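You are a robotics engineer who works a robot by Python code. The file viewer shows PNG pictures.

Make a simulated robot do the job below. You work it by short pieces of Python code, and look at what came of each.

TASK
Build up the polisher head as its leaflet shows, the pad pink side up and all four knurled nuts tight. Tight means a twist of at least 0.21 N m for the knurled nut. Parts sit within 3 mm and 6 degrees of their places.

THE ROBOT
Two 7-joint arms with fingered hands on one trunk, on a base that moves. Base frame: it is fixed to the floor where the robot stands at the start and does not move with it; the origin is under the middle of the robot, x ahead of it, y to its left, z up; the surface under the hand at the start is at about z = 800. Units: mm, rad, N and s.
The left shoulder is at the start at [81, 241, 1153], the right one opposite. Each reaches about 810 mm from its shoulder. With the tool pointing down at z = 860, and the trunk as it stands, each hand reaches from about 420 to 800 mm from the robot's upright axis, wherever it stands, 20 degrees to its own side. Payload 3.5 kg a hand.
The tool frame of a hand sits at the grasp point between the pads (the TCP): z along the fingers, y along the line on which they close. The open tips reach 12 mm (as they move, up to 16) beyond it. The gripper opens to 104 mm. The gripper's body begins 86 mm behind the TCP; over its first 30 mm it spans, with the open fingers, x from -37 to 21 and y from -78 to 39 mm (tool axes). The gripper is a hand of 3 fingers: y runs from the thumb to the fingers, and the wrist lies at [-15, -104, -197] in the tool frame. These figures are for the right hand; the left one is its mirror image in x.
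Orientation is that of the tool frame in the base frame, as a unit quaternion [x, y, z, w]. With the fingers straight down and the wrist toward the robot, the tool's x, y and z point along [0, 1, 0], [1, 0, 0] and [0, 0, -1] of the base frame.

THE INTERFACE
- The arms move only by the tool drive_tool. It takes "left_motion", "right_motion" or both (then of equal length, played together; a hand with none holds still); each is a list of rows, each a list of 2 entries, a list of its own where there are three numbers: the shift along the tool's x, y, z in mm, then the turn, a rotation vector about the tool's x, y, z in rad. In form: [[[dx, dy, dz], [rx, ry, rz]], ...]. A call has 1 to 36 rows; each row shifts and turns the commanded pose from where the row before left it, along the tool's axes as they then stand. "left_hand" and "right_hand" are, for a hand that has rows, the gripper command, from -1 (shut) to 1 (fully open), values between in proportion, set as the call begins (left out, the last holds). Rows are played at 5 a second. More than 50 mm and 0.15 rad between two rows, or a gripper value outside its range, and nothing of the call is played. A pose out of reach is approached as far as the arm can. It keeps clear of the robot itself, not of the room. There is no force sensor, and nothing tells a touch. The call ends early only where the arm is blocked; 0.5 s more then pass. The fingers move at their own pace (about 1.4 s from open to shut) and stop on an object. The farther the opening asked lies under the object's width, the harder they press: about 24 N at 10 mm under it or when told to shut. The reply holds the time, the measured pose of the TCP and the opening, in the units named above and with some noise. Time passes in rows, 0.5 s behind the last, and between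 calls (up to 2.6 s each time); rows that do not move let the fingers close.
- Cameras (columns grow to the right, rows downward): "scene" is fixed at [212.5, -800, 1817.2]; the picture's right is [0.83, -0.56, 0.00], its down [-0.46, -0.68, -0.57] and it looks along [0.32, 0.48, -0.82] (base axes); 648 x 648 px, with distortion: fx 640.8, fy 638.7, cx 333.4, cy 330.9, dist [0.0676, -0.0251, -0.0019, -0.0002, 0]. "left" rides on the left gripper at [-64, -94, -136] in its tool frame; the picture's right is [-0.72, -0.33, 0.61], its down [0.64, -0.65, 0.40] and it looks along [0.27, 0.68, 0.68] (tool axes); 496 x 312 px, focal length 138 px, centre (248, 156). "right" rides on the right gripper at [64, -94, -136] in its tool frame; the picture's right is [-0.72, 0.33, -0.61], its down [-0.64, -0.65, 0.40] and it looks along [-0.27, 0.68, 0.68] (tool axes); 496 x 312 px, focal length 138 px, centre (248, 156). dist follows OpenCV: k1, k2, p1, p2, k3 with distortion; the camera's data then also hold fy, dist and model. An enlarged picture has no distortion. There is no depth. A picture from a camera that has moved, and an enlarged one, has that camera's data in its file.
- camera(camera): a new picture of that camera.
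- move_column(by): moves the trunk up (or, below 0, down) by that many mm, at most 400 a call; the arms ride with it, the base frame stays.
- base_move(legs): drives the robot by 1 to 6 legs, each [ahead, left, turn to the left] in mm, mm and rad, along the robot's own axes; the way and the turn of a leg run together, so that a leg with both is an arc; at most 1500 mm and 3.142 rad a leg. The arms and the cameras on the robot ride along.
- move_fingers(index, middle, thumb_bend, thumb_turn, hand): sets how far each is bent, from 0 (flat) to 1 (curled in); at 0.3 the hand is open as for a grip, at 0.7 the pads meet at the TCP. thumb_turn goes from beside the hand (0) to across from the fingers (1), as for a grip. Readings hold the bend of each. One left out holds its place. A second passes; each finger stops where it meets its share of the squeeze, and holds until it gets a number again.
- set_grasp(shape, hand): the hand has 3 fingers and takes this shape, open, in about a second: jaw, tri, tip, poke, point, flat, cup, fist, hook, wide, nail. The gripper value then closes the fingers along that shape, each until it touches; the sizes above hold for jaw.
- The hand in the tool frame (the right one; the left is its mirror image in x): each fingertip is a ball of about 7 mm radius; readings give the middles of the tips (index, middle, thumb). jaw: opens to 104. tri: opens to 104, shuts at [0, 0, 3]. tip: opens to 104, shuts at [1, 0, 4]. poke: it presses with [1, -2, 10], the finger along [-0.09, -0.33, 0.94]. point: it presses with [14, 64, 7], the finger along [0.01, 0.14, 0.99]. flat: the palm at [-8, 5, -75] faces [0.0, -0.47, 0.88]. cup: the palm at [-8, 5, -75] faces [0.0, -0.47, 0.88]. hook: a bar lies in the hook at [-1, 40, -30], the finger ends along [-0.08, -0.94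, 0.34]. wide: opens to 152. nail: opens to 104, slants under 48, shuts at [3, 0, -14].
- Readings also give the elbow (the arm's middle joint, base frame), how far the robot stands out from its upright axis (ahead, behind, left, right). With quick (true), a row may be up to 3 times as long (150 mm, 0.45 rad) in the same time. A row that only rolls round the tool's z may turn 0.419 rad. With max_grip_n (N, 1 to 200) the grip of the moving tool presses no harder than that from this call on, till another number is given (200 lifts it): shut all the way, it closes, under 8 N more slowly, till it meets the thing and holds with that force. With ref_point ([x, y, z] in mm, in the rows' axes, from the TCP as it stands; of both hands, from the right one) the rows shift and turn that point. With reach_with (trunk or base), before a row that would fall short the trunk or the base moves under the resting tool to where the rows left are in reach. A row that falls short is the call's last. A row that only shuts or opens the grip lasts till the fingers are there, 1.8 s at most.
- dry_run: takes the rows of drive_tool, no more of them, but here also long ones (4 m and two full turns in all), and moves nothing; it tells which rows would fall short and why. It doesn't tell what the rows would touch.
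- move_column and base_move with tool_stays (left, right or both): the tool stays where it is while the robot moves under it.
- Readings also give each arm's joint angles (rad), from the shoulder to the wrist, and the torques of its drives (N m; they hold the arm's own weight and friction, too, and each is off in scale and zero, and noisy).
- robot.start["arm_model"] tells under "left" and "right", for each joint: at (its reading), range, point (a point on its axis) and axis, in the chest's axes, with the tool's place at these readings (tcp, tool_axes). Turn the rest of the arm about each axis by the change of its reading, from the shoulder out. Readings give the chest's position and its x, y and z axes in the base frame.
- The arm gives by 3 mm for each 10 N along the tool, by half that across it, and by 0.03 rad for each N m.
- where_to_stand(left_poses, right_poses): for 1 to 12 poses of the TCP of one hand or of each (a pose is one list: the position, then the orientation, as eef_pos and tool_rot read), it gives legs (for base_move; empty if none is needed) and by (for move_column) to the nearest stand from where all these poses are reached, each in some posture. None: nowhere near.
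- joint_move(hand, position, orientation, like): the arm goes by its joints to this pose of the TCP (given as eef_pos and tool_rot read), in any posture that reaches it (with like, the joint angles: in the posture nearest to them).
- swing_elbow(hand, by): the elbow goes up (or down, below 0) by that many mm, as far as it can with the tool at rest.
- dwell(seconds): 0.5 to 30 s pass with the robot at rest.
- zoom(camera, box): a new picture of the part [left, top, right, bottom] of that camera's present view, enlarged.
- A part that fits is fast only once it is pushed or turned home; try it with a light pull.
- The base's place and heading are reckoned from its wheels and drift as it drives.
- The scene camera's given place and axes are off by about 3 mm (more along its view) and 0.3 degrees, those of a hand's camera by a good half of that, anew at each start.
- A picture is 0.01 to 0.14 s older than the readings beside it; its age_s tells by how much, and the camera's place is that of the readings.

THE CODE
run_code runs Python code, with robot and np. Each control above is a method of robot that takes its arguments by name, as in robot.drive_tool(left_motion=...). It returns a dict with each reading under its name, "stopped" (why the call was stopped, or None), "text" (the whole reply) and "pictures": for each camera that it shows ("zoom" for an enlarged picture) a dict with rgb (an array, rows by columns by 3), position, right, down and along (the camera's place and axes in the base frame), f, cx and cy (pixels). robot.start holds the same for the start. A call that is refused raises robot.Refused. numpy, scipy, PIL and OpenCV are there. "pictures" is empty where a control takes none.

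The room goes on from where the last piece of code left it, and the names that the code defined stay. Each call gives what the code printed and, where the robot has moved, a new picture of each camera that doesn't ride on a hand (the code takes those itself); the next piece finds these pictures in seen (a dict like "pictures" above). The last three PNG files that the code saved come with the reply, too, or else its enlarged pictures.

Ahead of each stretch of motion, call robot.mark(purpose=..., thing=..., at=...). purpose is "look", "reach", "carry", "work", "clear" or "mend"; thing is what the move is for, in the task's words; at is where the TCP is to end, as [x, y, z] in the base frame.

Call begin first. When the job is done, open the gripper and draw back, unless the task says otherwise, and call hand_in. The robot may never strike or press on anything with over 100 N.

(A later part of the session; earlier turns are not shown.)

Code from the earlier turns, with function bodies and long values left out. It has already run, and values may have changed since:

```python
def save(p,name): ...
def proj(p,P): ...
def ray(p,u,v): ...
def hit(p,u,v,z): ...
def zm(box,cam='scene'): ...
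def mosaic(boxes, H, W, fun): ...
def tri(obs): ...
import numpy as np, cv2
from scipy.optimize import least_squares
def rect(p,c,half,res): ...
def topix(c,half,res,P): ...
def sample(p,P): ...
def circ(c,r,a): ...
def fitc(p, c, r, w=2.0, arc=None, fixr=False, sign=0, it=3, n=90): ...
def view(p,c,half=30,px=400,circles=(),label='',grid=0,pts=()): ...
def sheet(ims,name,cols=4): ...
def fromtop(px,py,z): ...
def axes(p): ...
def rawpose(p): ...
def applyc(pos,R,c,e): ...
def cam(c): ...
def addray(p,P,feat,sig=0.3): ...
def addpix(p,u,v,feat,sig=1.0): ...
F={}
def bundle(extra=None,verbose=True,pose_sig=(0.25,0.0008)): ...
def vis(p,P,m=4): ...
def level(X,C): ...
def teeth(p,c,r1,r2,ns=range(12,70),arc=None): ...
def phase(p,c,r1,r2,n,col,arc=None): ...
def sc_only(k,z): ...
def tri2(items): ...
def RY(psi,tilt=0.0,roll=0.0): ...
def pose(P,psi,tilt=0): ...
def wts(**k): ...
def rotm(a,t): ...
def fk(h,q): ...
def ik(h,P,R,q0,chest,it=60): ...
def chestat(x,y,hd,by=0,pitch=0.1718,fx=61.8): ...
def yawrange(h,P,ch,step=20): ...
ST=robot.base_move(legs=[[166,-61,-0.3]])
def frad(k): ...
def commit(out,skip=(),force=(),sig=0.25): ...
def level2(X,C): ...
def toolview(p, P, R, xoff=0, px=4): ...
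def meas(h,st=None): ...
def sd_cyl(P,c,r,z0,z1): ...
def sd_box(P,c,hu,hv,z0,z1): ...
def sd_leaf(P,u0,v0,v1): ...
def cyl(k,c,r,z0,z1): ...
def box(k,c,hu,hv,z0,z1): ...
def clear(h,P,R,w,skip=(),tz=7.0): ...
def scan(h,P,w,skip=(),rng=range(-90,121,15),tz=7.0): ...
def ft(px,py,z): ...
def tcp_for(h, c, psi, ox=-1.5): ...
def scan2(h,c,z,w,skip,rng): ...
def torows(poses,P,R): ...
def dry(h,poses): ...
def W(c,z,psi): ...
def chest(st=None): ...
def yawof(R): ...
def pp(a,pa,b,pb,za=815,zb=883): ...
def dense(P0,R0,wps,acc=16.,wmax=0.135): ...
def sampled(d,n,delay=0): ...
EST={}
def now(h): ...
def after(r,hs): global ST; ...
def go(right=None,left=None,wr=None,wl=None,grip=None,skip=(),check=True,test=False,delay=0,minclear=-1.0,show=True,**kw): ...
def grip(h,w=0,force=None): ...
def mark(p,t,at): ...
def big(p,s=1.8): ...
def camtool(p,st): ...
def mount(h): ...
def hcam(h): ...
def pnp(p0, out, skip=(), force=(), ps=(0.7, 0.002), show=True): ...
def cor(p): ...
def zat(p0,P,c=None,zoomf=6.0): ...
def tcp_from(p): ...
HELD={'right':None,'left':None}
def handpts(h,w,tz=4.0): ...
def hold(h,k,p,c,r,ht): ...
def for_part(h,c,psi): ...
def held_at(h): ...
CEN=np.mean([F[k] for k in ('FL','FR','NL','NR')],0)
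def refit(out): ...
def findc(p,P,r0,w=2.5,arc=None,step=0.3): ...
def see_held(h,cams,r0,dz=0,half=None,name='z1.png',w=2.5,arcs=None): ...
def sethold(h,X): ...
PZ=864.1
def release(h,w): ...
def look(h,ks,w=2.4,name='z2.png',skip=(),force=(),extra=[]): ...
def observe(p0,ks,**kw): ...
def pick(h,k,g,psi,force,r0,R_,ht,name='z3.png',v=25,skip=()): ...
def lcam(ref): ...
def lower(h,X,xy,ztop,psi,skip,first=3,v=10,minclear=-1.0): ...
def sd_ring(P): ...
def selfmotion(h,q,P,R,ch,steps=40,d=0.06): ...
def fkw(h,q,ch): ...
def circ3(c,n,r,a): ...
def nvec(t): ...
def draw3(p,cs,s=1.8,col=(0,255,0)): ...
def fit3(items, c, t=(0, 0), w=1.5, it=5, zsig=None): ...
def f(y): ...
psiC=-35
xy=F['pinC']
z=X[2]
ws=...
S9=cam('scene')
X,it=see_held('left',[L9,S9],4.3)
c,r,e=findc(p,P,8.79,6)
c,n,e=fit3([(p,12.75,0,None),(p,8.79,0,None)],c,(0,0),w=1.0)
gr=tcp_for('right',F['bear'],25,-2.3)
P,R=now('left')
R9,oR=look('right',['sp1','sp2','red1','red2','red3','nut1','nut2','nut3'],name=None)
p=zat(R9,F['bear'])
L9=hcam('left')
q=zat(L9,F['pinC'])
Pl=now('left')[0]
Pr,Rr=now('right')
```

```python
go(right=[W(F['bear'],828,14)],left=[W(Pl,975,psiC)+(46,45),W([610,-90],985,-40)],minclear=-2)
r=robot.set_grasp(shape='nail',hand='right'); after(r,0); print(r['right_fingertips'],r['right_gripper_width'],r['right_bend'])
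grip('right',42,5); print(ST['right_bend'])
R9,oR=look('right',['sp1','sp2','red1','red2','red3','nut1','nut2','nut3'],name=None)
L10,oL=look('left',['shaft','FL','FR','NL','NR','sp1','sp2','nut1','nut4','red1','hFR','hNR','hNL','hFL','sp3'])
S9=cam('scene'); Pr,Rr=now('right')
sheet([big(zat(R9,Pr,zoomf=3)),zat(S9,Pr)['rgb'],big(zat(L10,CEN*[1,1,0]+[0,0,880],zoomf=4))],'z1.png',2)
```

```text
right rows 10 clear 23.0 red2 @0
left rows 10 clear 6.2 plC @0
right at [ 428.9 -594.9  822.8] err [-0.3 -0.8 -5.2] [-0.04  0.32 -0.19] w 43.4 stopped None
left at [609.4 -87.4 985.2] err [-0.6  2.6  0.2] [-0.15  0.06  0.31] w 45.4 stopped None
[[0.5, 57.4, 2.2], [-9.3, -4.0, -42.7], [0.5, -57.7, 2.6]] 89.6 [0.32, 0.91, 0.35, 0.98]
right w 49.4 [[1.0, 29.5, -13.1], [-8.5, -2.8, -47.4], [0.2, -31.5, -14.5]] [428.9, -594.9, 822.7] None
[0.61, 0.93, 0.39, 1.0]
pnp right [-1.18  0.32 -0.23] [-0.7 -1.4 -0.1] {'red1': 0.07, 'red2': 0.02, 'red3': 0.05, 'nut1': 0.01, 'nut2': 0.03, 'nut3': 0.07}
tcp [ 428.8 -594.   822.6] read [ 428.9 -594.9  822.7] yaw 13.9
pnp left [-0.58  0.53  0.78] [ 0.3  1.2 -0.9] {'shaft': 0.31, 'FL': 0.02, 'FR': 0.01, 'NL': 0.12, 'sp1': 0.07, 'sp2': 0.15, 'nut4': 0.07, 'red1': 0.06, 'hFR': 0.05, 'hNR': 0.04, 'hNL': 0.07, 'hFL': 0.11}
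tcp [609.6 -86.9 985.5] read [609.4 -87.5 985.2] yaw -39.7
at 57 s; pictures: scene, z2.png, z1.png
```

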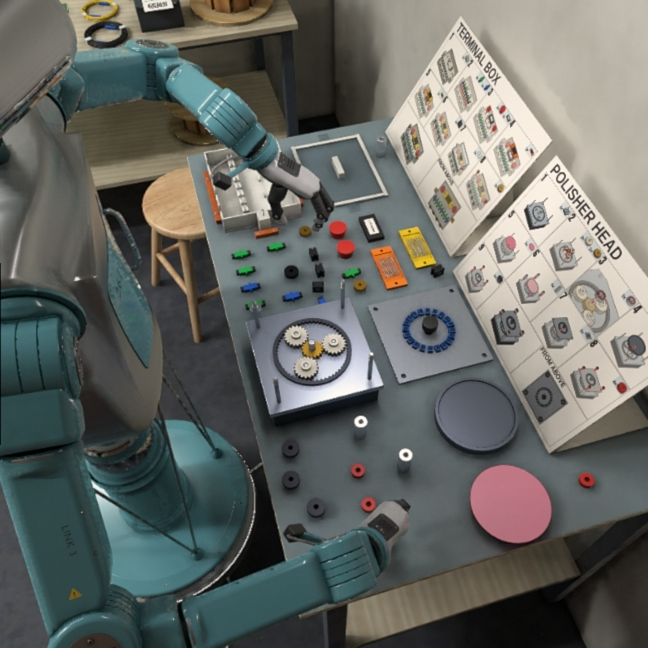

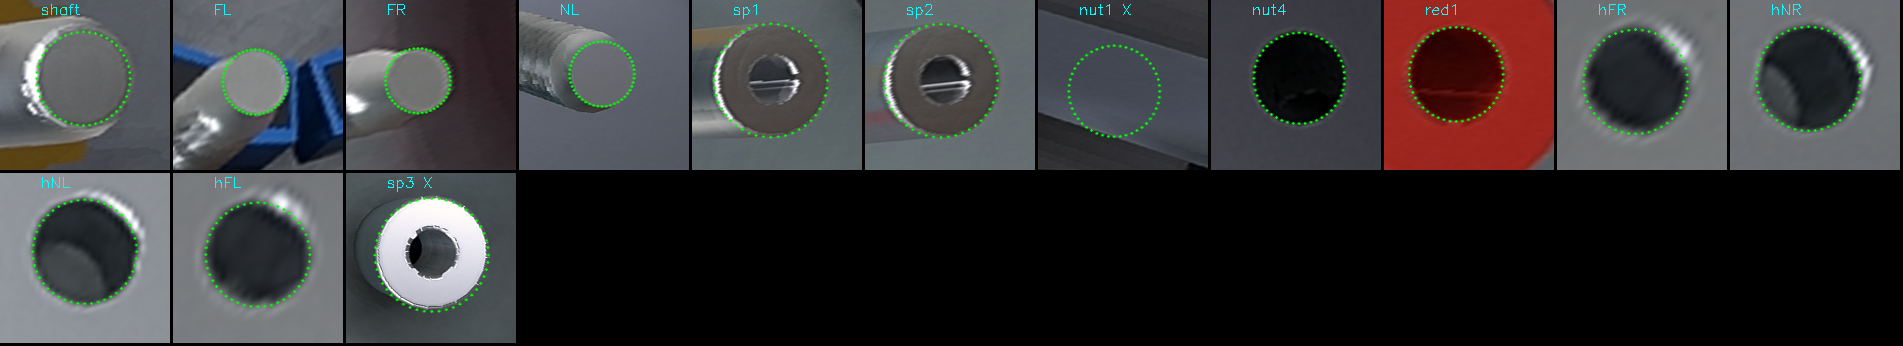

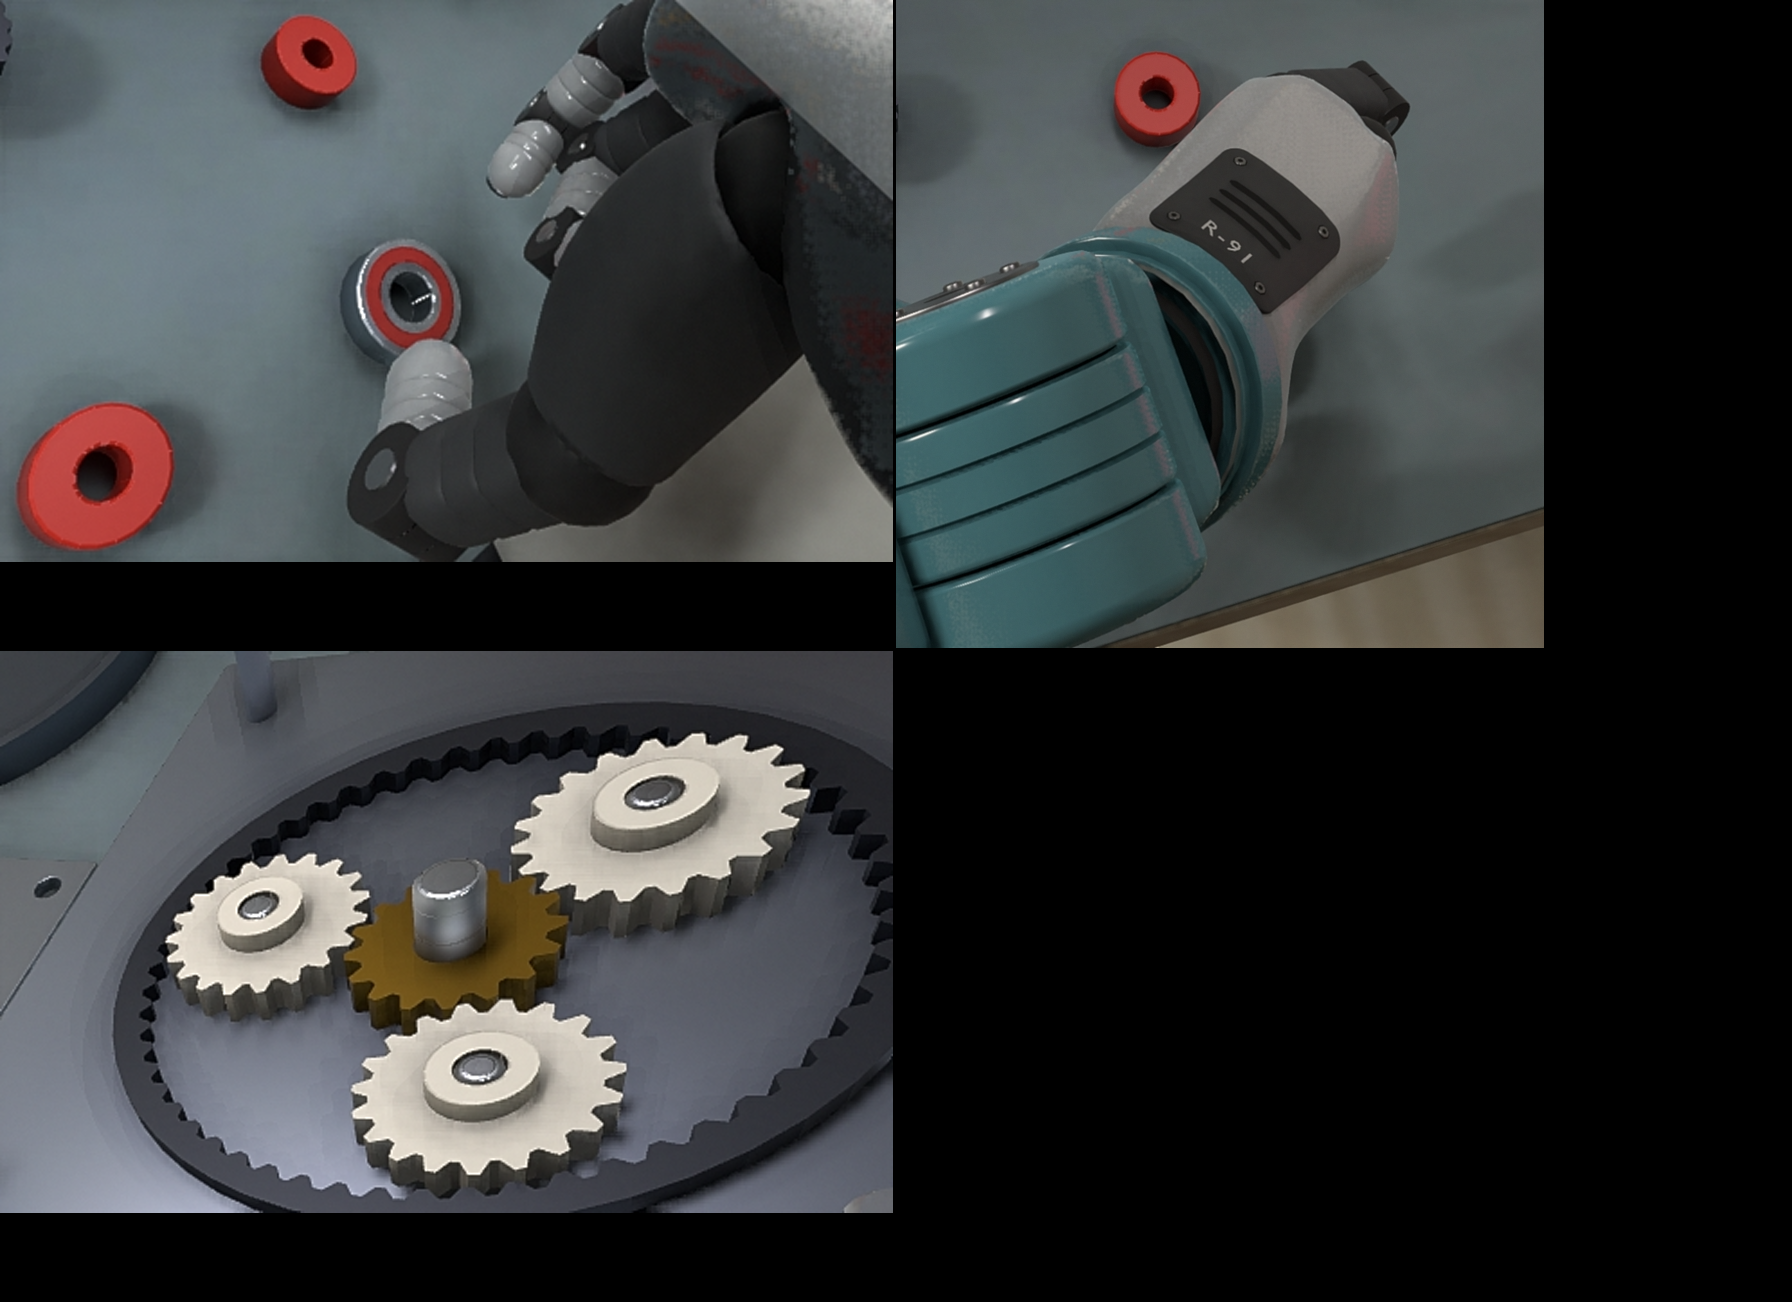

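```python
R_=RY(14); g=np.array([*F['bear'][:2],793.0])-R_@[1.2,-0.7,0]
mark('mend','bearing',g)
go(right=[(g+[0,0,6],R_,12,0),(g,R_,4)],check=False)
print(ST['right_fingertips'])
grip('right',0,5)
R9,oR=look('right',['sp1','sp2','red1','red2','red3','nut1','nut2','nut3'],name=None)
p=zat(R9,F['bear']); c,r,e=findc(p,F['bear'],8.79,4); c,n,e=fit3([(p,12.75,0,None),(p,8.79,0,None)],c,(0,0),w=1.0); print(c,n,e)
sheet([draw3(p,[(c,n,12.75),(c,n,8.79),(c-8.5*n,n,15)])],'z3.png')
```

```text
right at [ 431.1 -595.3  793.2] err [ 0.9 -0.2  0.2] [-0.16 -0.02 -0.1 ] w 42.0 stopped None
[[1.1, 28.2, -14.4], [-8.5, -2.8, -47.4], [1.5, -28.3, -14.5]]
right w 29.7 [[2.9, 16.0, -13.5], [-8.7, -3.9, -46.9], [0.5, -27.4, -14.9]] [432.0, -595.6, 792.9] None
pnp right [-0.34 -0.3   0.54] [-0.3  0.3  0.4] {'red1': 0.04, 'red2': 0.04, 'red3': 0.06, 'nut2': 0.02, 'nut3': 0.05}
tcp [ 430.7 -595.   792.7] read [ 432.  -595.6  792.9] yaw 13.9
[ 426.23770405 -594.7192771   807.43153971] [-1.61451020e-03 -7.17833187e-04  9.99998439e-01] 0.025783355423915785
at 59 s; pictures: scene, z3.png
```

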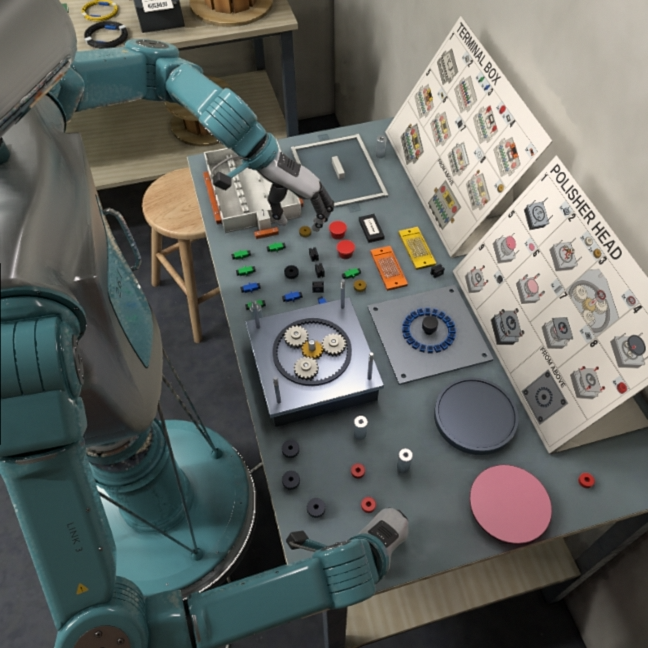

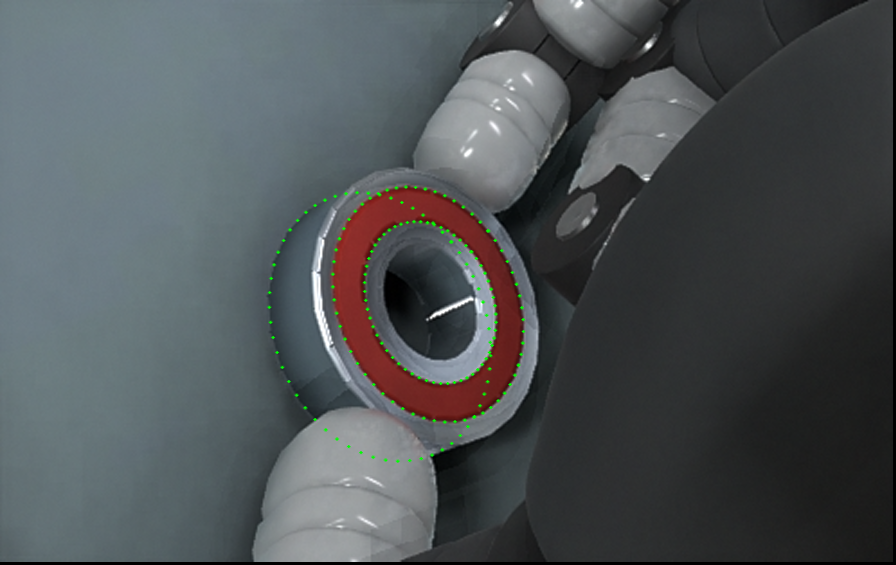

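```python
hold('right','bear',R9,c,15,8.5); P,R=now('right')
mark('carry','bearing',P+[0,0,24])
go(right=[(P+[0,0,24],R_,8)],check=False); print(ST['right_fingertips'])
def bearpose(name='z3.png',p0=None):
    p0=p0 or hcam('right'); EST['right']=tcp_from(p0); P=held_at('right'); p=zat(p0,P)
    im=p['rgb'].astype(int); m=((im[...,0]-im[...,1]>35)&(im[...,0]>50)).astype(np.uint8)
    cs,_=cv2.findContours(m,cv2.RETR_LIST,cv2.CHAIN_APPROX_NONE); u0=proj(p,P)[0]
    pts=np.concatenate([c[:,0] for c in cs if len(c)>80 and np.linalg.norm(c[:,0].mean(0)-u0)<70])[::2]+.5
    D=np.array([ray(p,u,v) for u,v in pts])
    def f(y):
        n=nvec(y[3:]); Q=p['position']+D*(((y[:3]-p['position'])@n)/(D@n))[:,None]; r=np.linalg.norm(Q-y[:3],axis=1); return np.where(np.abs(r-12.65)<np.abs(r-8.89),r-12.65,r-8.89)
    x=min((least_squares(f,[*(P+[dx,0,0]),a,b],loss='cauchy',f_scale=.2,x_scale=[1,1,1,.05,.05]) for a in (-.2,.2) for b in (-.2,.2) for dx in (-3,0,3)),key=lambda s:s.cost).x
    c,n,e=fit3([(p,12.75,0,None),(p,8.79,0,None)],x[:3],x[3:],w=0.8)
    Pt,Rt=now('right'); print('tool c',(Rt.T@(c-Pt)).round(2),'n tool',(Rt.T@n).round(3),'tilt %.1f'%np.degrees(np.arccos(n[2])),c.round(2),'e %.2f'%e)
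    sheet([draw3(p,[(c,n,12.75),(c,n,8.79),(c-8.5*n,n,15)])],name); return c,n,p
c,n,p=bearpose()
```

```text
held bear [  1.33  -4.33 -14.67] tcp [ 430.7 -595.   792.7]
right at [ 429.9 -593.6  816.3] err [-0.8  1.4 -0.4] [ 0.05  0.25 -0.03] w 24.0 stopped None
[[3.5, 15.6, -13.3], [-9.5, -3.3, -55.7], [2.0, -25.4, -14.4]]
tool c [  1.97  -3.67 -14.3 ] n tool [-0.007  0.025 -1.   ] tilt 1.7 [ 426.23 -592.82  831.31] e 0.03
at 61 s; pictures: scene, z3.png
```

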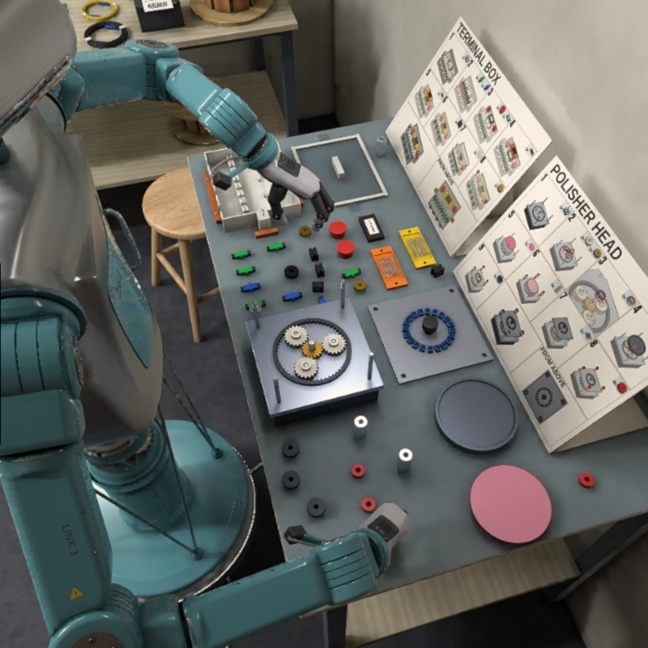

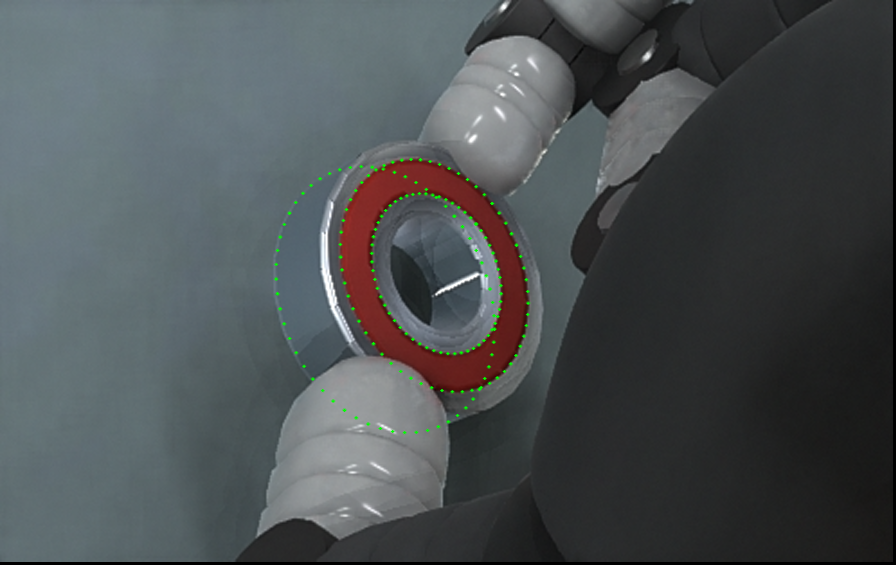

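```python
sethold('right',c); P,R=now('right')
tg=for_part('right',[CEN[0],CEN[1],F['shaft'][2]+5+8.5],14)
mark('carry','bearing',tg[0])
go(right=[W(P,895,14)+(36,50),W([488,-400],918,14)+(40,50),W(tg[0],916,14)+(36,16),tg+(20,)],check=False)
R11,o=look('right',['FL','FR','NL','NR','nut4','sp3','sp1','nut1','hNL','hFL'])
c,n,p=bearpose(p0=R11); sethold('right',c)
q=zat(lcam(L10),c); c2,n2,e=fit3([(p,12.75,0,None),(p,8.79,0,None),(q,12.75,0,None),(q,8.79,0,None)],c,n[:2],w=1.2); print(c2,n2,e,'bottom off',(c2-8.5*n2-F['shaft']).round(2),ST['right_joint angles'])
sheet([draw3(x,[(c2,n2,12.75),(c2,n2,8.79),(c2-8.5*n2,n2,15)]) for x in (p,q)],'z3.png',2)
```

```text
right at [ 520.2 -271.3  898.8] err [-1.4 -2.7  1.7] [-0.03 -0.41  0.38] w 22.8 stopped None
pnp right [ 0.12 -1.03  0.05] [-0.7  2.  -0.5] {'FL': 0.09, 'NL': 0.06, 'nut4': 0.08, 'sp3': 0.17, 'sp1': 0.12, 'hFL': 0.06}
tcp [ 519.3 -270.9  897.8] read [ 520.2 -271.3  898.8] yaw 14.3
tool c [  1.46  -3.55 -13.39] n tool [-0.021  0.01  -1.   ] tilt 1.0 [ 515.35 -270.36  911.12] e 0.03
[ 514.94509626 -270.23652904  911.64340101] [ 0.0094834  -0.02535346  0.99963357] 0.04078657835529961 bottom off [-2.75 -2.47  5.27] [0.384, 0.368, -0.695, 2.178, 0.311, -1.489, 0.33]
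at 64 s; pictures: scene, z2.png, z3.png
```

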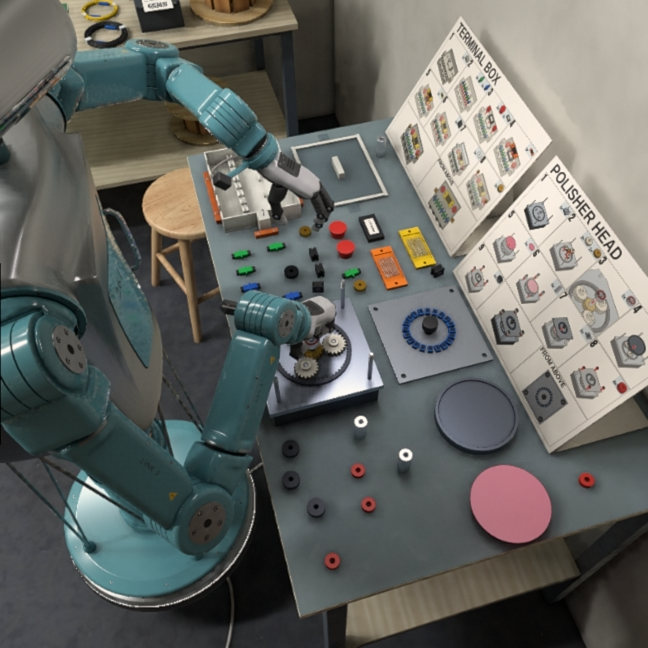

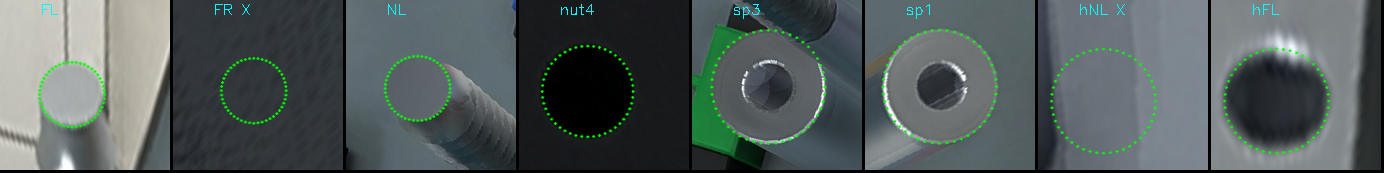

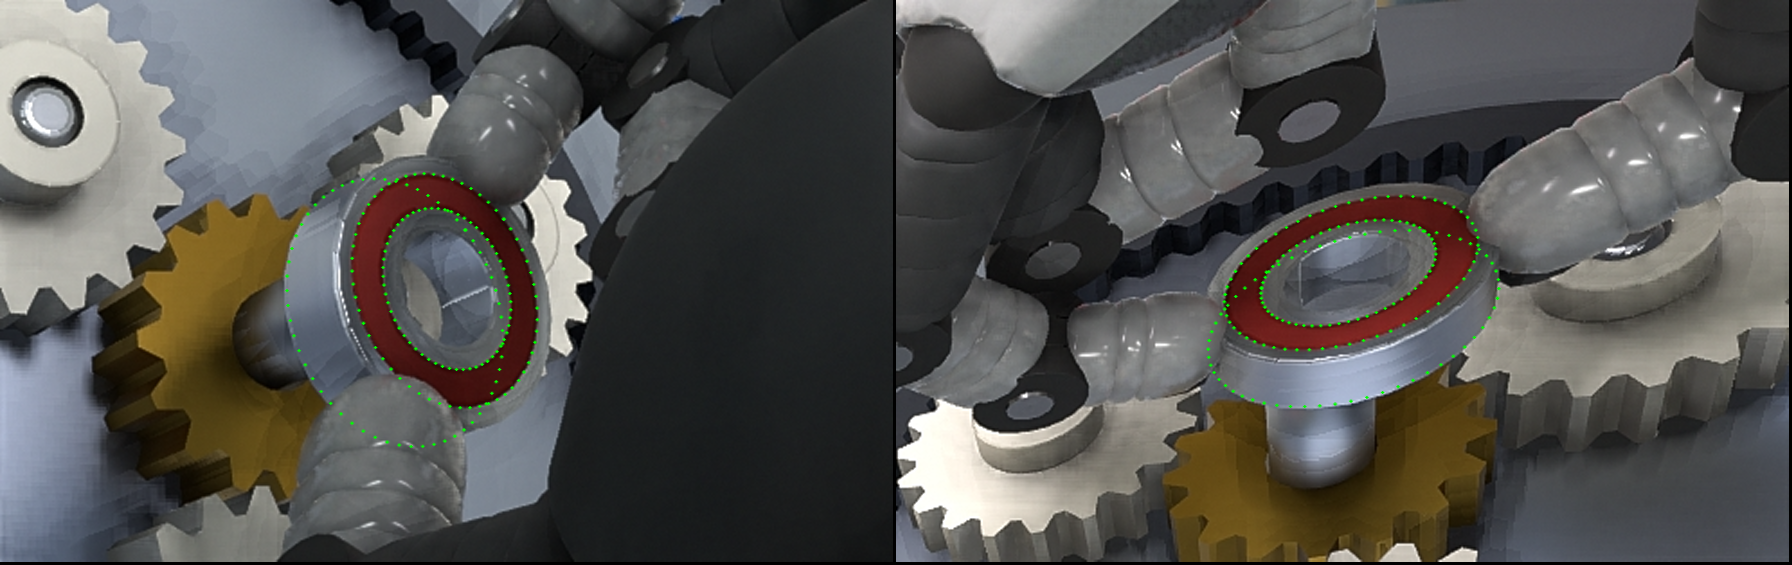

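```python
X=c2-8.5*n2+[0,0,8.5]; sethold('right',X); z=X[2]
ws=[for_part('right',[CEN[0],CEN[1],z-1.5],14)+(3,0),for_part('right',[CEN[0],CEN[1],z-10],14)+(5,0),for_part('right',[CEN[0],CEN[1],876.1+8.5+2.5],14)+(8,)]
mark('carry','bearing',ws[-1][0])
go(right=ws,check=False); print(ST['right_fingertips'])
R11,o=look('right',['FL','FR','NL','NR','nut4','sp3','sp1','nut1','hNL','hFL'],name=None)
P=held_at('right'); p=zat(R11,P); q=zat(lcam(L10),P)
c2,n2,e=fit3([(p,12.75,0,None),(p,8.79,0,None),(q,12.75,0,None),(q,8.79,0,None)],P,(0,0),w=1.5); print(c2,n2,e)
sheet([draw3(x,[(c2,n2,12.75),(c2,n2,8.79),(c2-8.5*n2,n2,15)]) for x in (p,q)],'z3.png',2)
```

```text
right at [ 522.  -267.6  873.2] err [0.1 0.8 0. ] [ 0.09 -0.07 -0.03] w 23.2 stopped None
[[3.4, 13.2, -13.5], [-9.3, -2.8, -56.3], [0.7, -25.1, -15.8]]
pnp right [ 1.   -0.69  0.39] [-0.8 -0.6 -0.8] {'NL': 0.13, 'nut4': 0.05, 'sp3': 0.12, 'sp1': 0.08, 'hFL': 0.11}
tcp [ 522.4 -267.5  873.1] read [ 522.  -267.6  873.2] yaw 13.8
[ 518.37960237 -267.37183951  887.15324896] [ 0.03694107 -0.00840325  0.99928211] 0.03512313723215306
at 66 s; pictures: scene, z3.png
```

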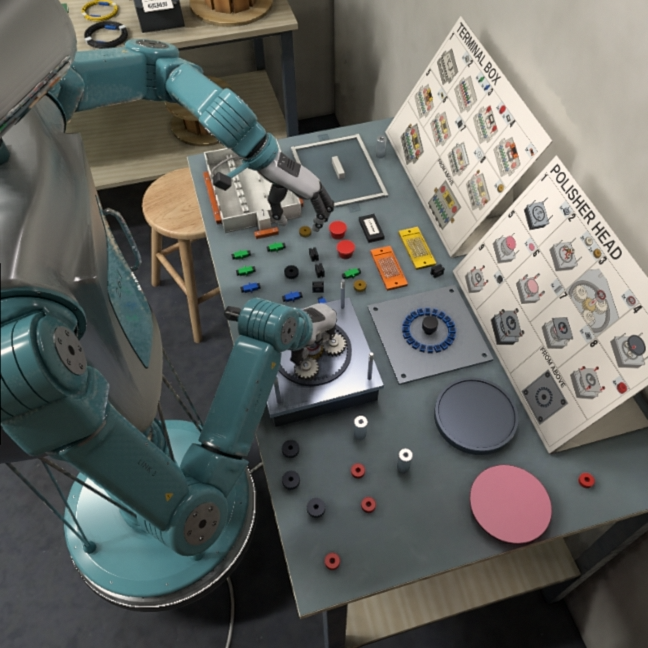

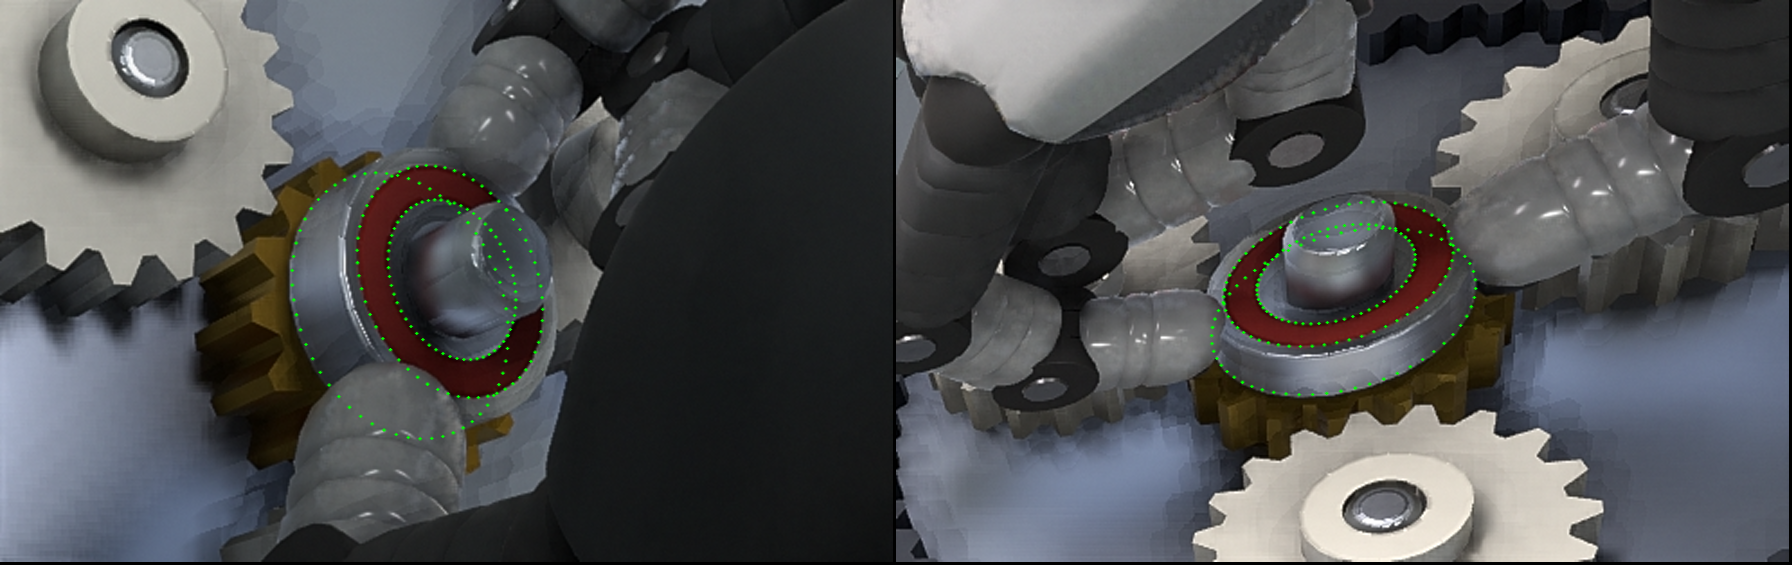

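```python
mark('clear','bearing',now('right')[0]+[0,0,60])
release('right',44)
q=zat(lcam(L10),CEN*[1,1,0]+[0,0,884.6]); c2,n2,e=fit3([(q,12.75,0,None),(q,8.79,0,None)],CEN*[1,1,0]+[0,0,884.6],(0,0),w=1.5,zsig=1); print(c2,n2,e)
im=draw3(q,[(c2,n2,12.75),(c2,n2,8.79),(c2-8.5*n2,n2,15)])
cyl('bearp',CEN,15,PZ,884.7)
P=now('right')[0]; EST.pop('right',None)
mark('reach','platen',[702,-505,800])
go(right=[W(P,975,14)+(46,45),W([690,-497],965,0)+(46,40),W([700,-505],870,0)],check=False)
r=robot.set_grasp(shape='wide',hand='right'); after(r,0); print(r['right_fingertips'],r['right_gripper_width'],r['right_bend'],r['right_joint angles'])
R12,o=look('right',['FL','FR','NL','NR','hFR','hNR','hNL','hFL','sp1','sp2','red1','red2','shaft'])
S9=cam('scene'); P=F['platen']; items=[(zat(R12,P,zoomf=2.2)),zat(S9,P),zat(lcam(L10),P,zoomf=4)]
sheet([im]+[view(p,P,85,560,circles=[(P,70.7),(P,65.7)]) for p in items],'z1.png',2)
```

```text
right w 45.4 [[1.0, 28.2, -13.3], [-9.0, -4.3, -47.3], [0.7, -31.0, -14.4]] [523.5, -267.4, 873.0] None
[ 518.13313011 -268.65857941  884.77865187] [-0.0020774   0.01160688  0.99993048] 0.03608954680233176
right at [ 699.4 -505.5  871.6] err [-0.6 -0.5  1.6] [ 0.16  0.   -0.16] w 44.4 stopped None
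[[6.6, 81.3, -13.0], [-10.8, 80.6, -12.3], [-0.6, -83.3, -12.9]] 149.8 [0.15, 0.17, 0.0, 1.0] [0.841, 0.319, -0.403, 1.107, 0.578, -1.091, -0.115]
pnp right [-0.2   0.67 -0.65] [-0.6 -1.5 -0.5] {'hFR': 0.13, 'hFL': 0.07}
tcp [ 698.4 -504.5  870.9] read [ 699.4 -505.5  871.8] yaw -0.1
at 71 s; pictures: scene, z2.png, z1.png
```

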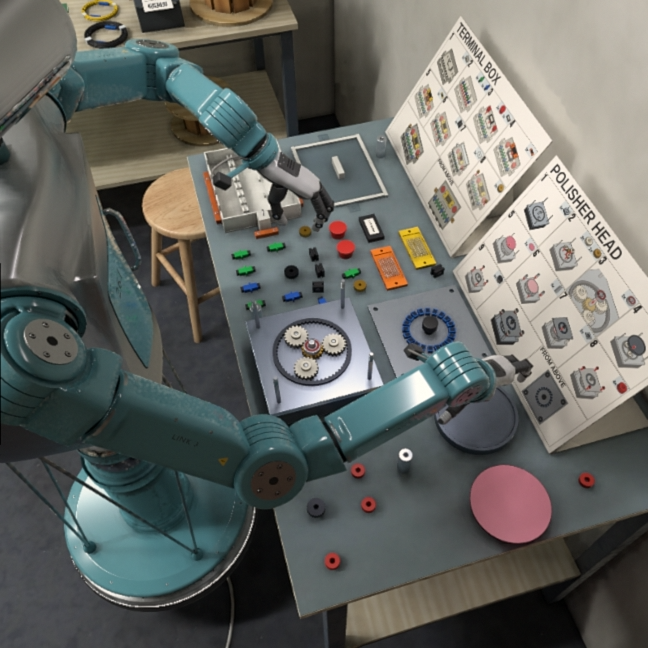

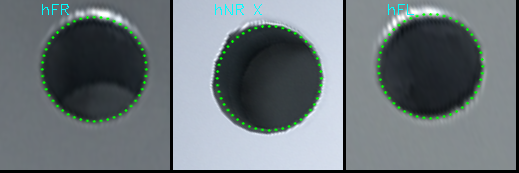

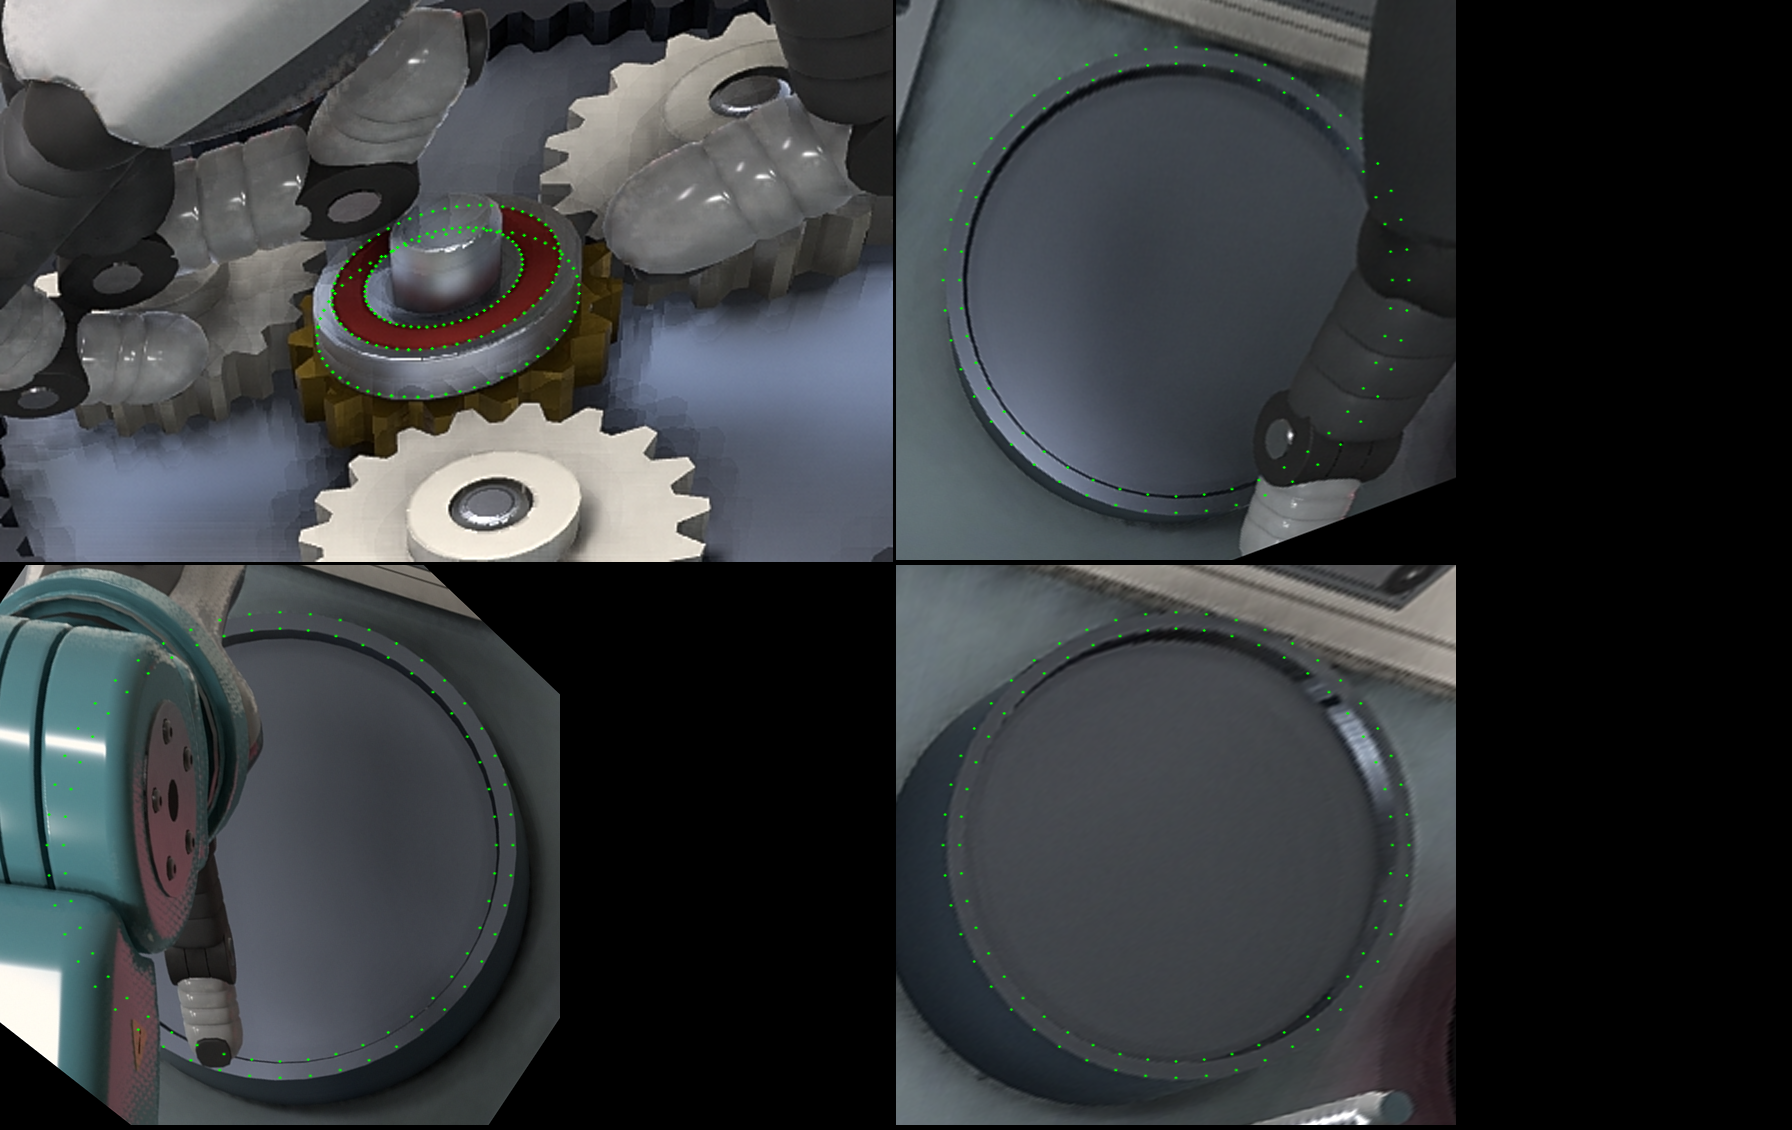

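```python
P,R=now('right'); L11=lcam(L10)
a=zat(L11,P+R@[0,-70,-25]); b=zat(L11,P+R@[0,70,-25]); c=zat(L11,P+R@[0,0,-40],zoomf=3.5)
def tv(p,xoff): return toolview(p,P,R,xoff,px=5)[600:1300,300:1400]
sheet([tv(c,0),big(c)],'z1.png',1); print(L11['position'],P)
```

```text
[ 494.40113227  -74.1716211  1121.25388855] [ 698.43058206 -504.45452573  870.93609038]
at 71 s; pictures: z1.png
```

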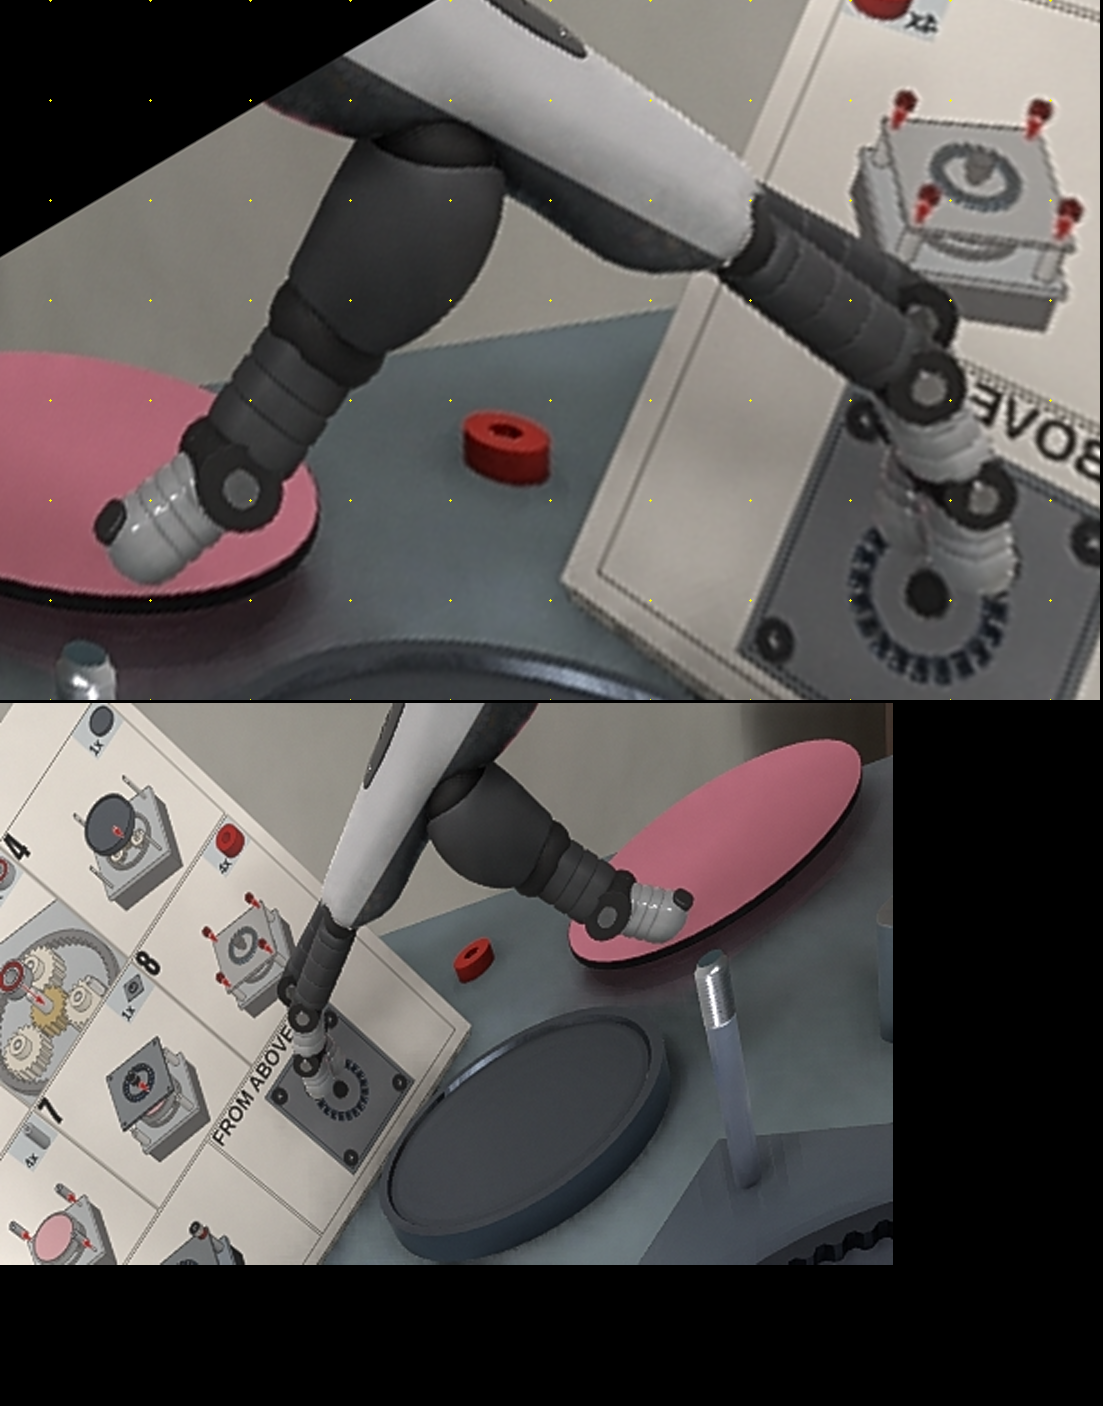

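```python
mark('reach','platen',[702,-505,800])
r=robot.move_fingers(index=0.08,middle=0.08,thumb_bend=0.2,hand='right'); after(r,0); print(r['right_fingertips'],r['right_gripper_width'],r['right_bend'])
L11=lcam(L10); c=zat(L11,P+R@[0,10,-40],zoomf=3.2)
sheet([toolview(c,P,R,0,px=5)[600:1300,300:1400]],'z1.png',1)
```

```text
[[8.8, 81.3, -10.9], [-10.8, 79.3, -6.1], [-10.8, -65.9, -3.2]] 133.4 [0.15, 0.18, 0.17, 1.0]
at 73 s; pictures: scene, z1.png
```

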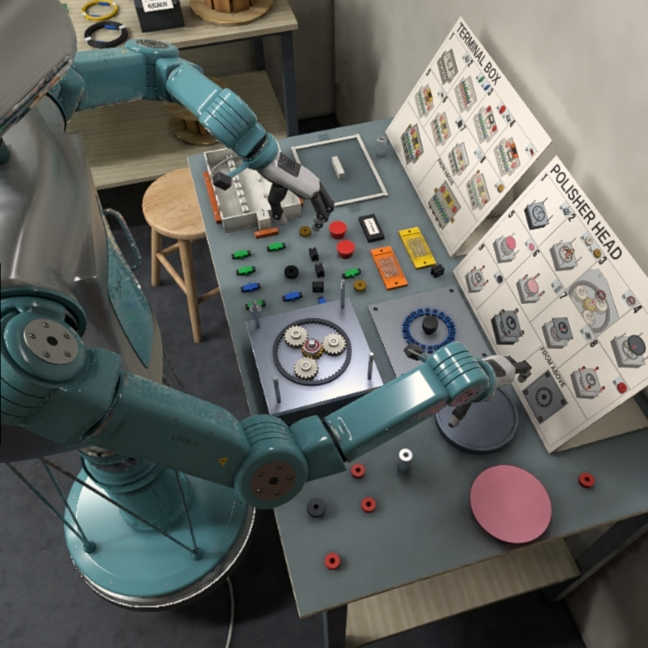

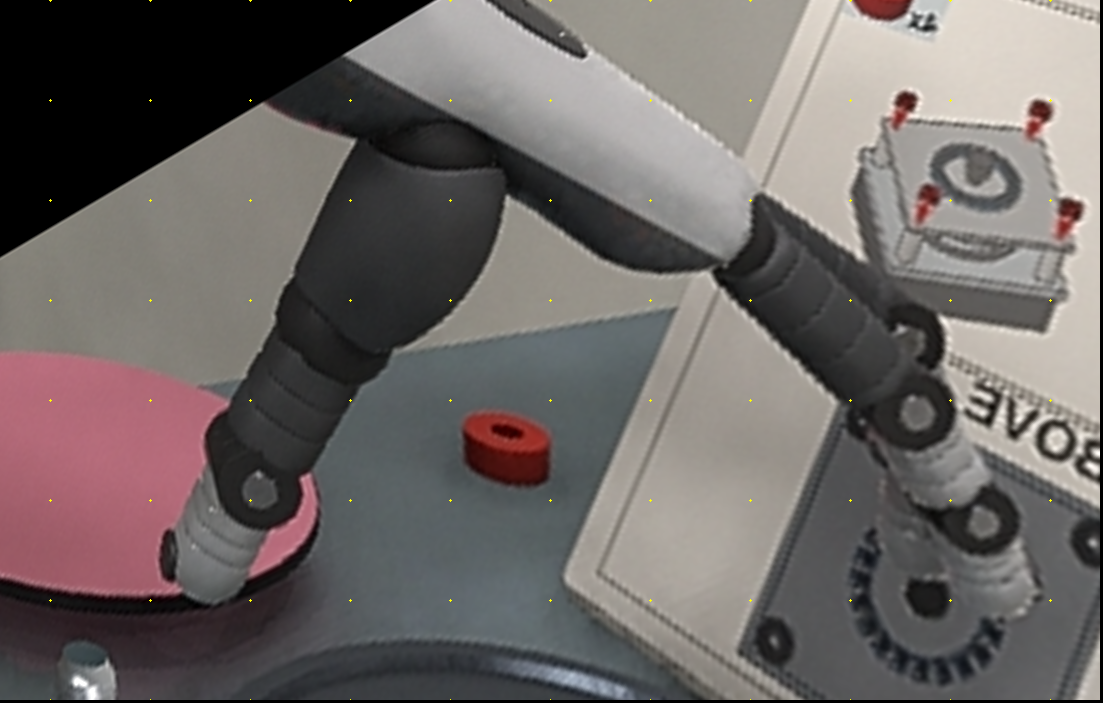

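```python
print(robot.dry_run(right_motion=[[[0,0,0],[0,0,0]]])['text'], ST['right_eef_pos'])
r=robot.move_fingers(index=0.0,middle=0.0,thumb_bend=0.12,hand='right'); after(r,0); print(r['right_fingertips'],r['right_gripper_width'],r['right_bend'])
L11=lcam(L10); c=zat(L11,P+R@[0,10,-40],zoomf=3.2)
sheet([toolview(c,P,R,0,px=5)[600:1300,300:1400]],'z1.png',1)
```

```text
every row is in reach
right fingertips at the last pose, as now bent (base frame): [[780.0, -496.0, 881.0], [779.0, -516.0, 876.0], [633.0, -516.0, 873.0]] [699.4, -505.5, 871.8]
[[10.1, 93.3, -22.9], [-10.5, 87.1, -8.0], [-14.5, -71.8, -6.6]] 152.5 [0.04, 0.14, 0.17, 1.0]
at 74 s; pictures: scene, z1.png
```

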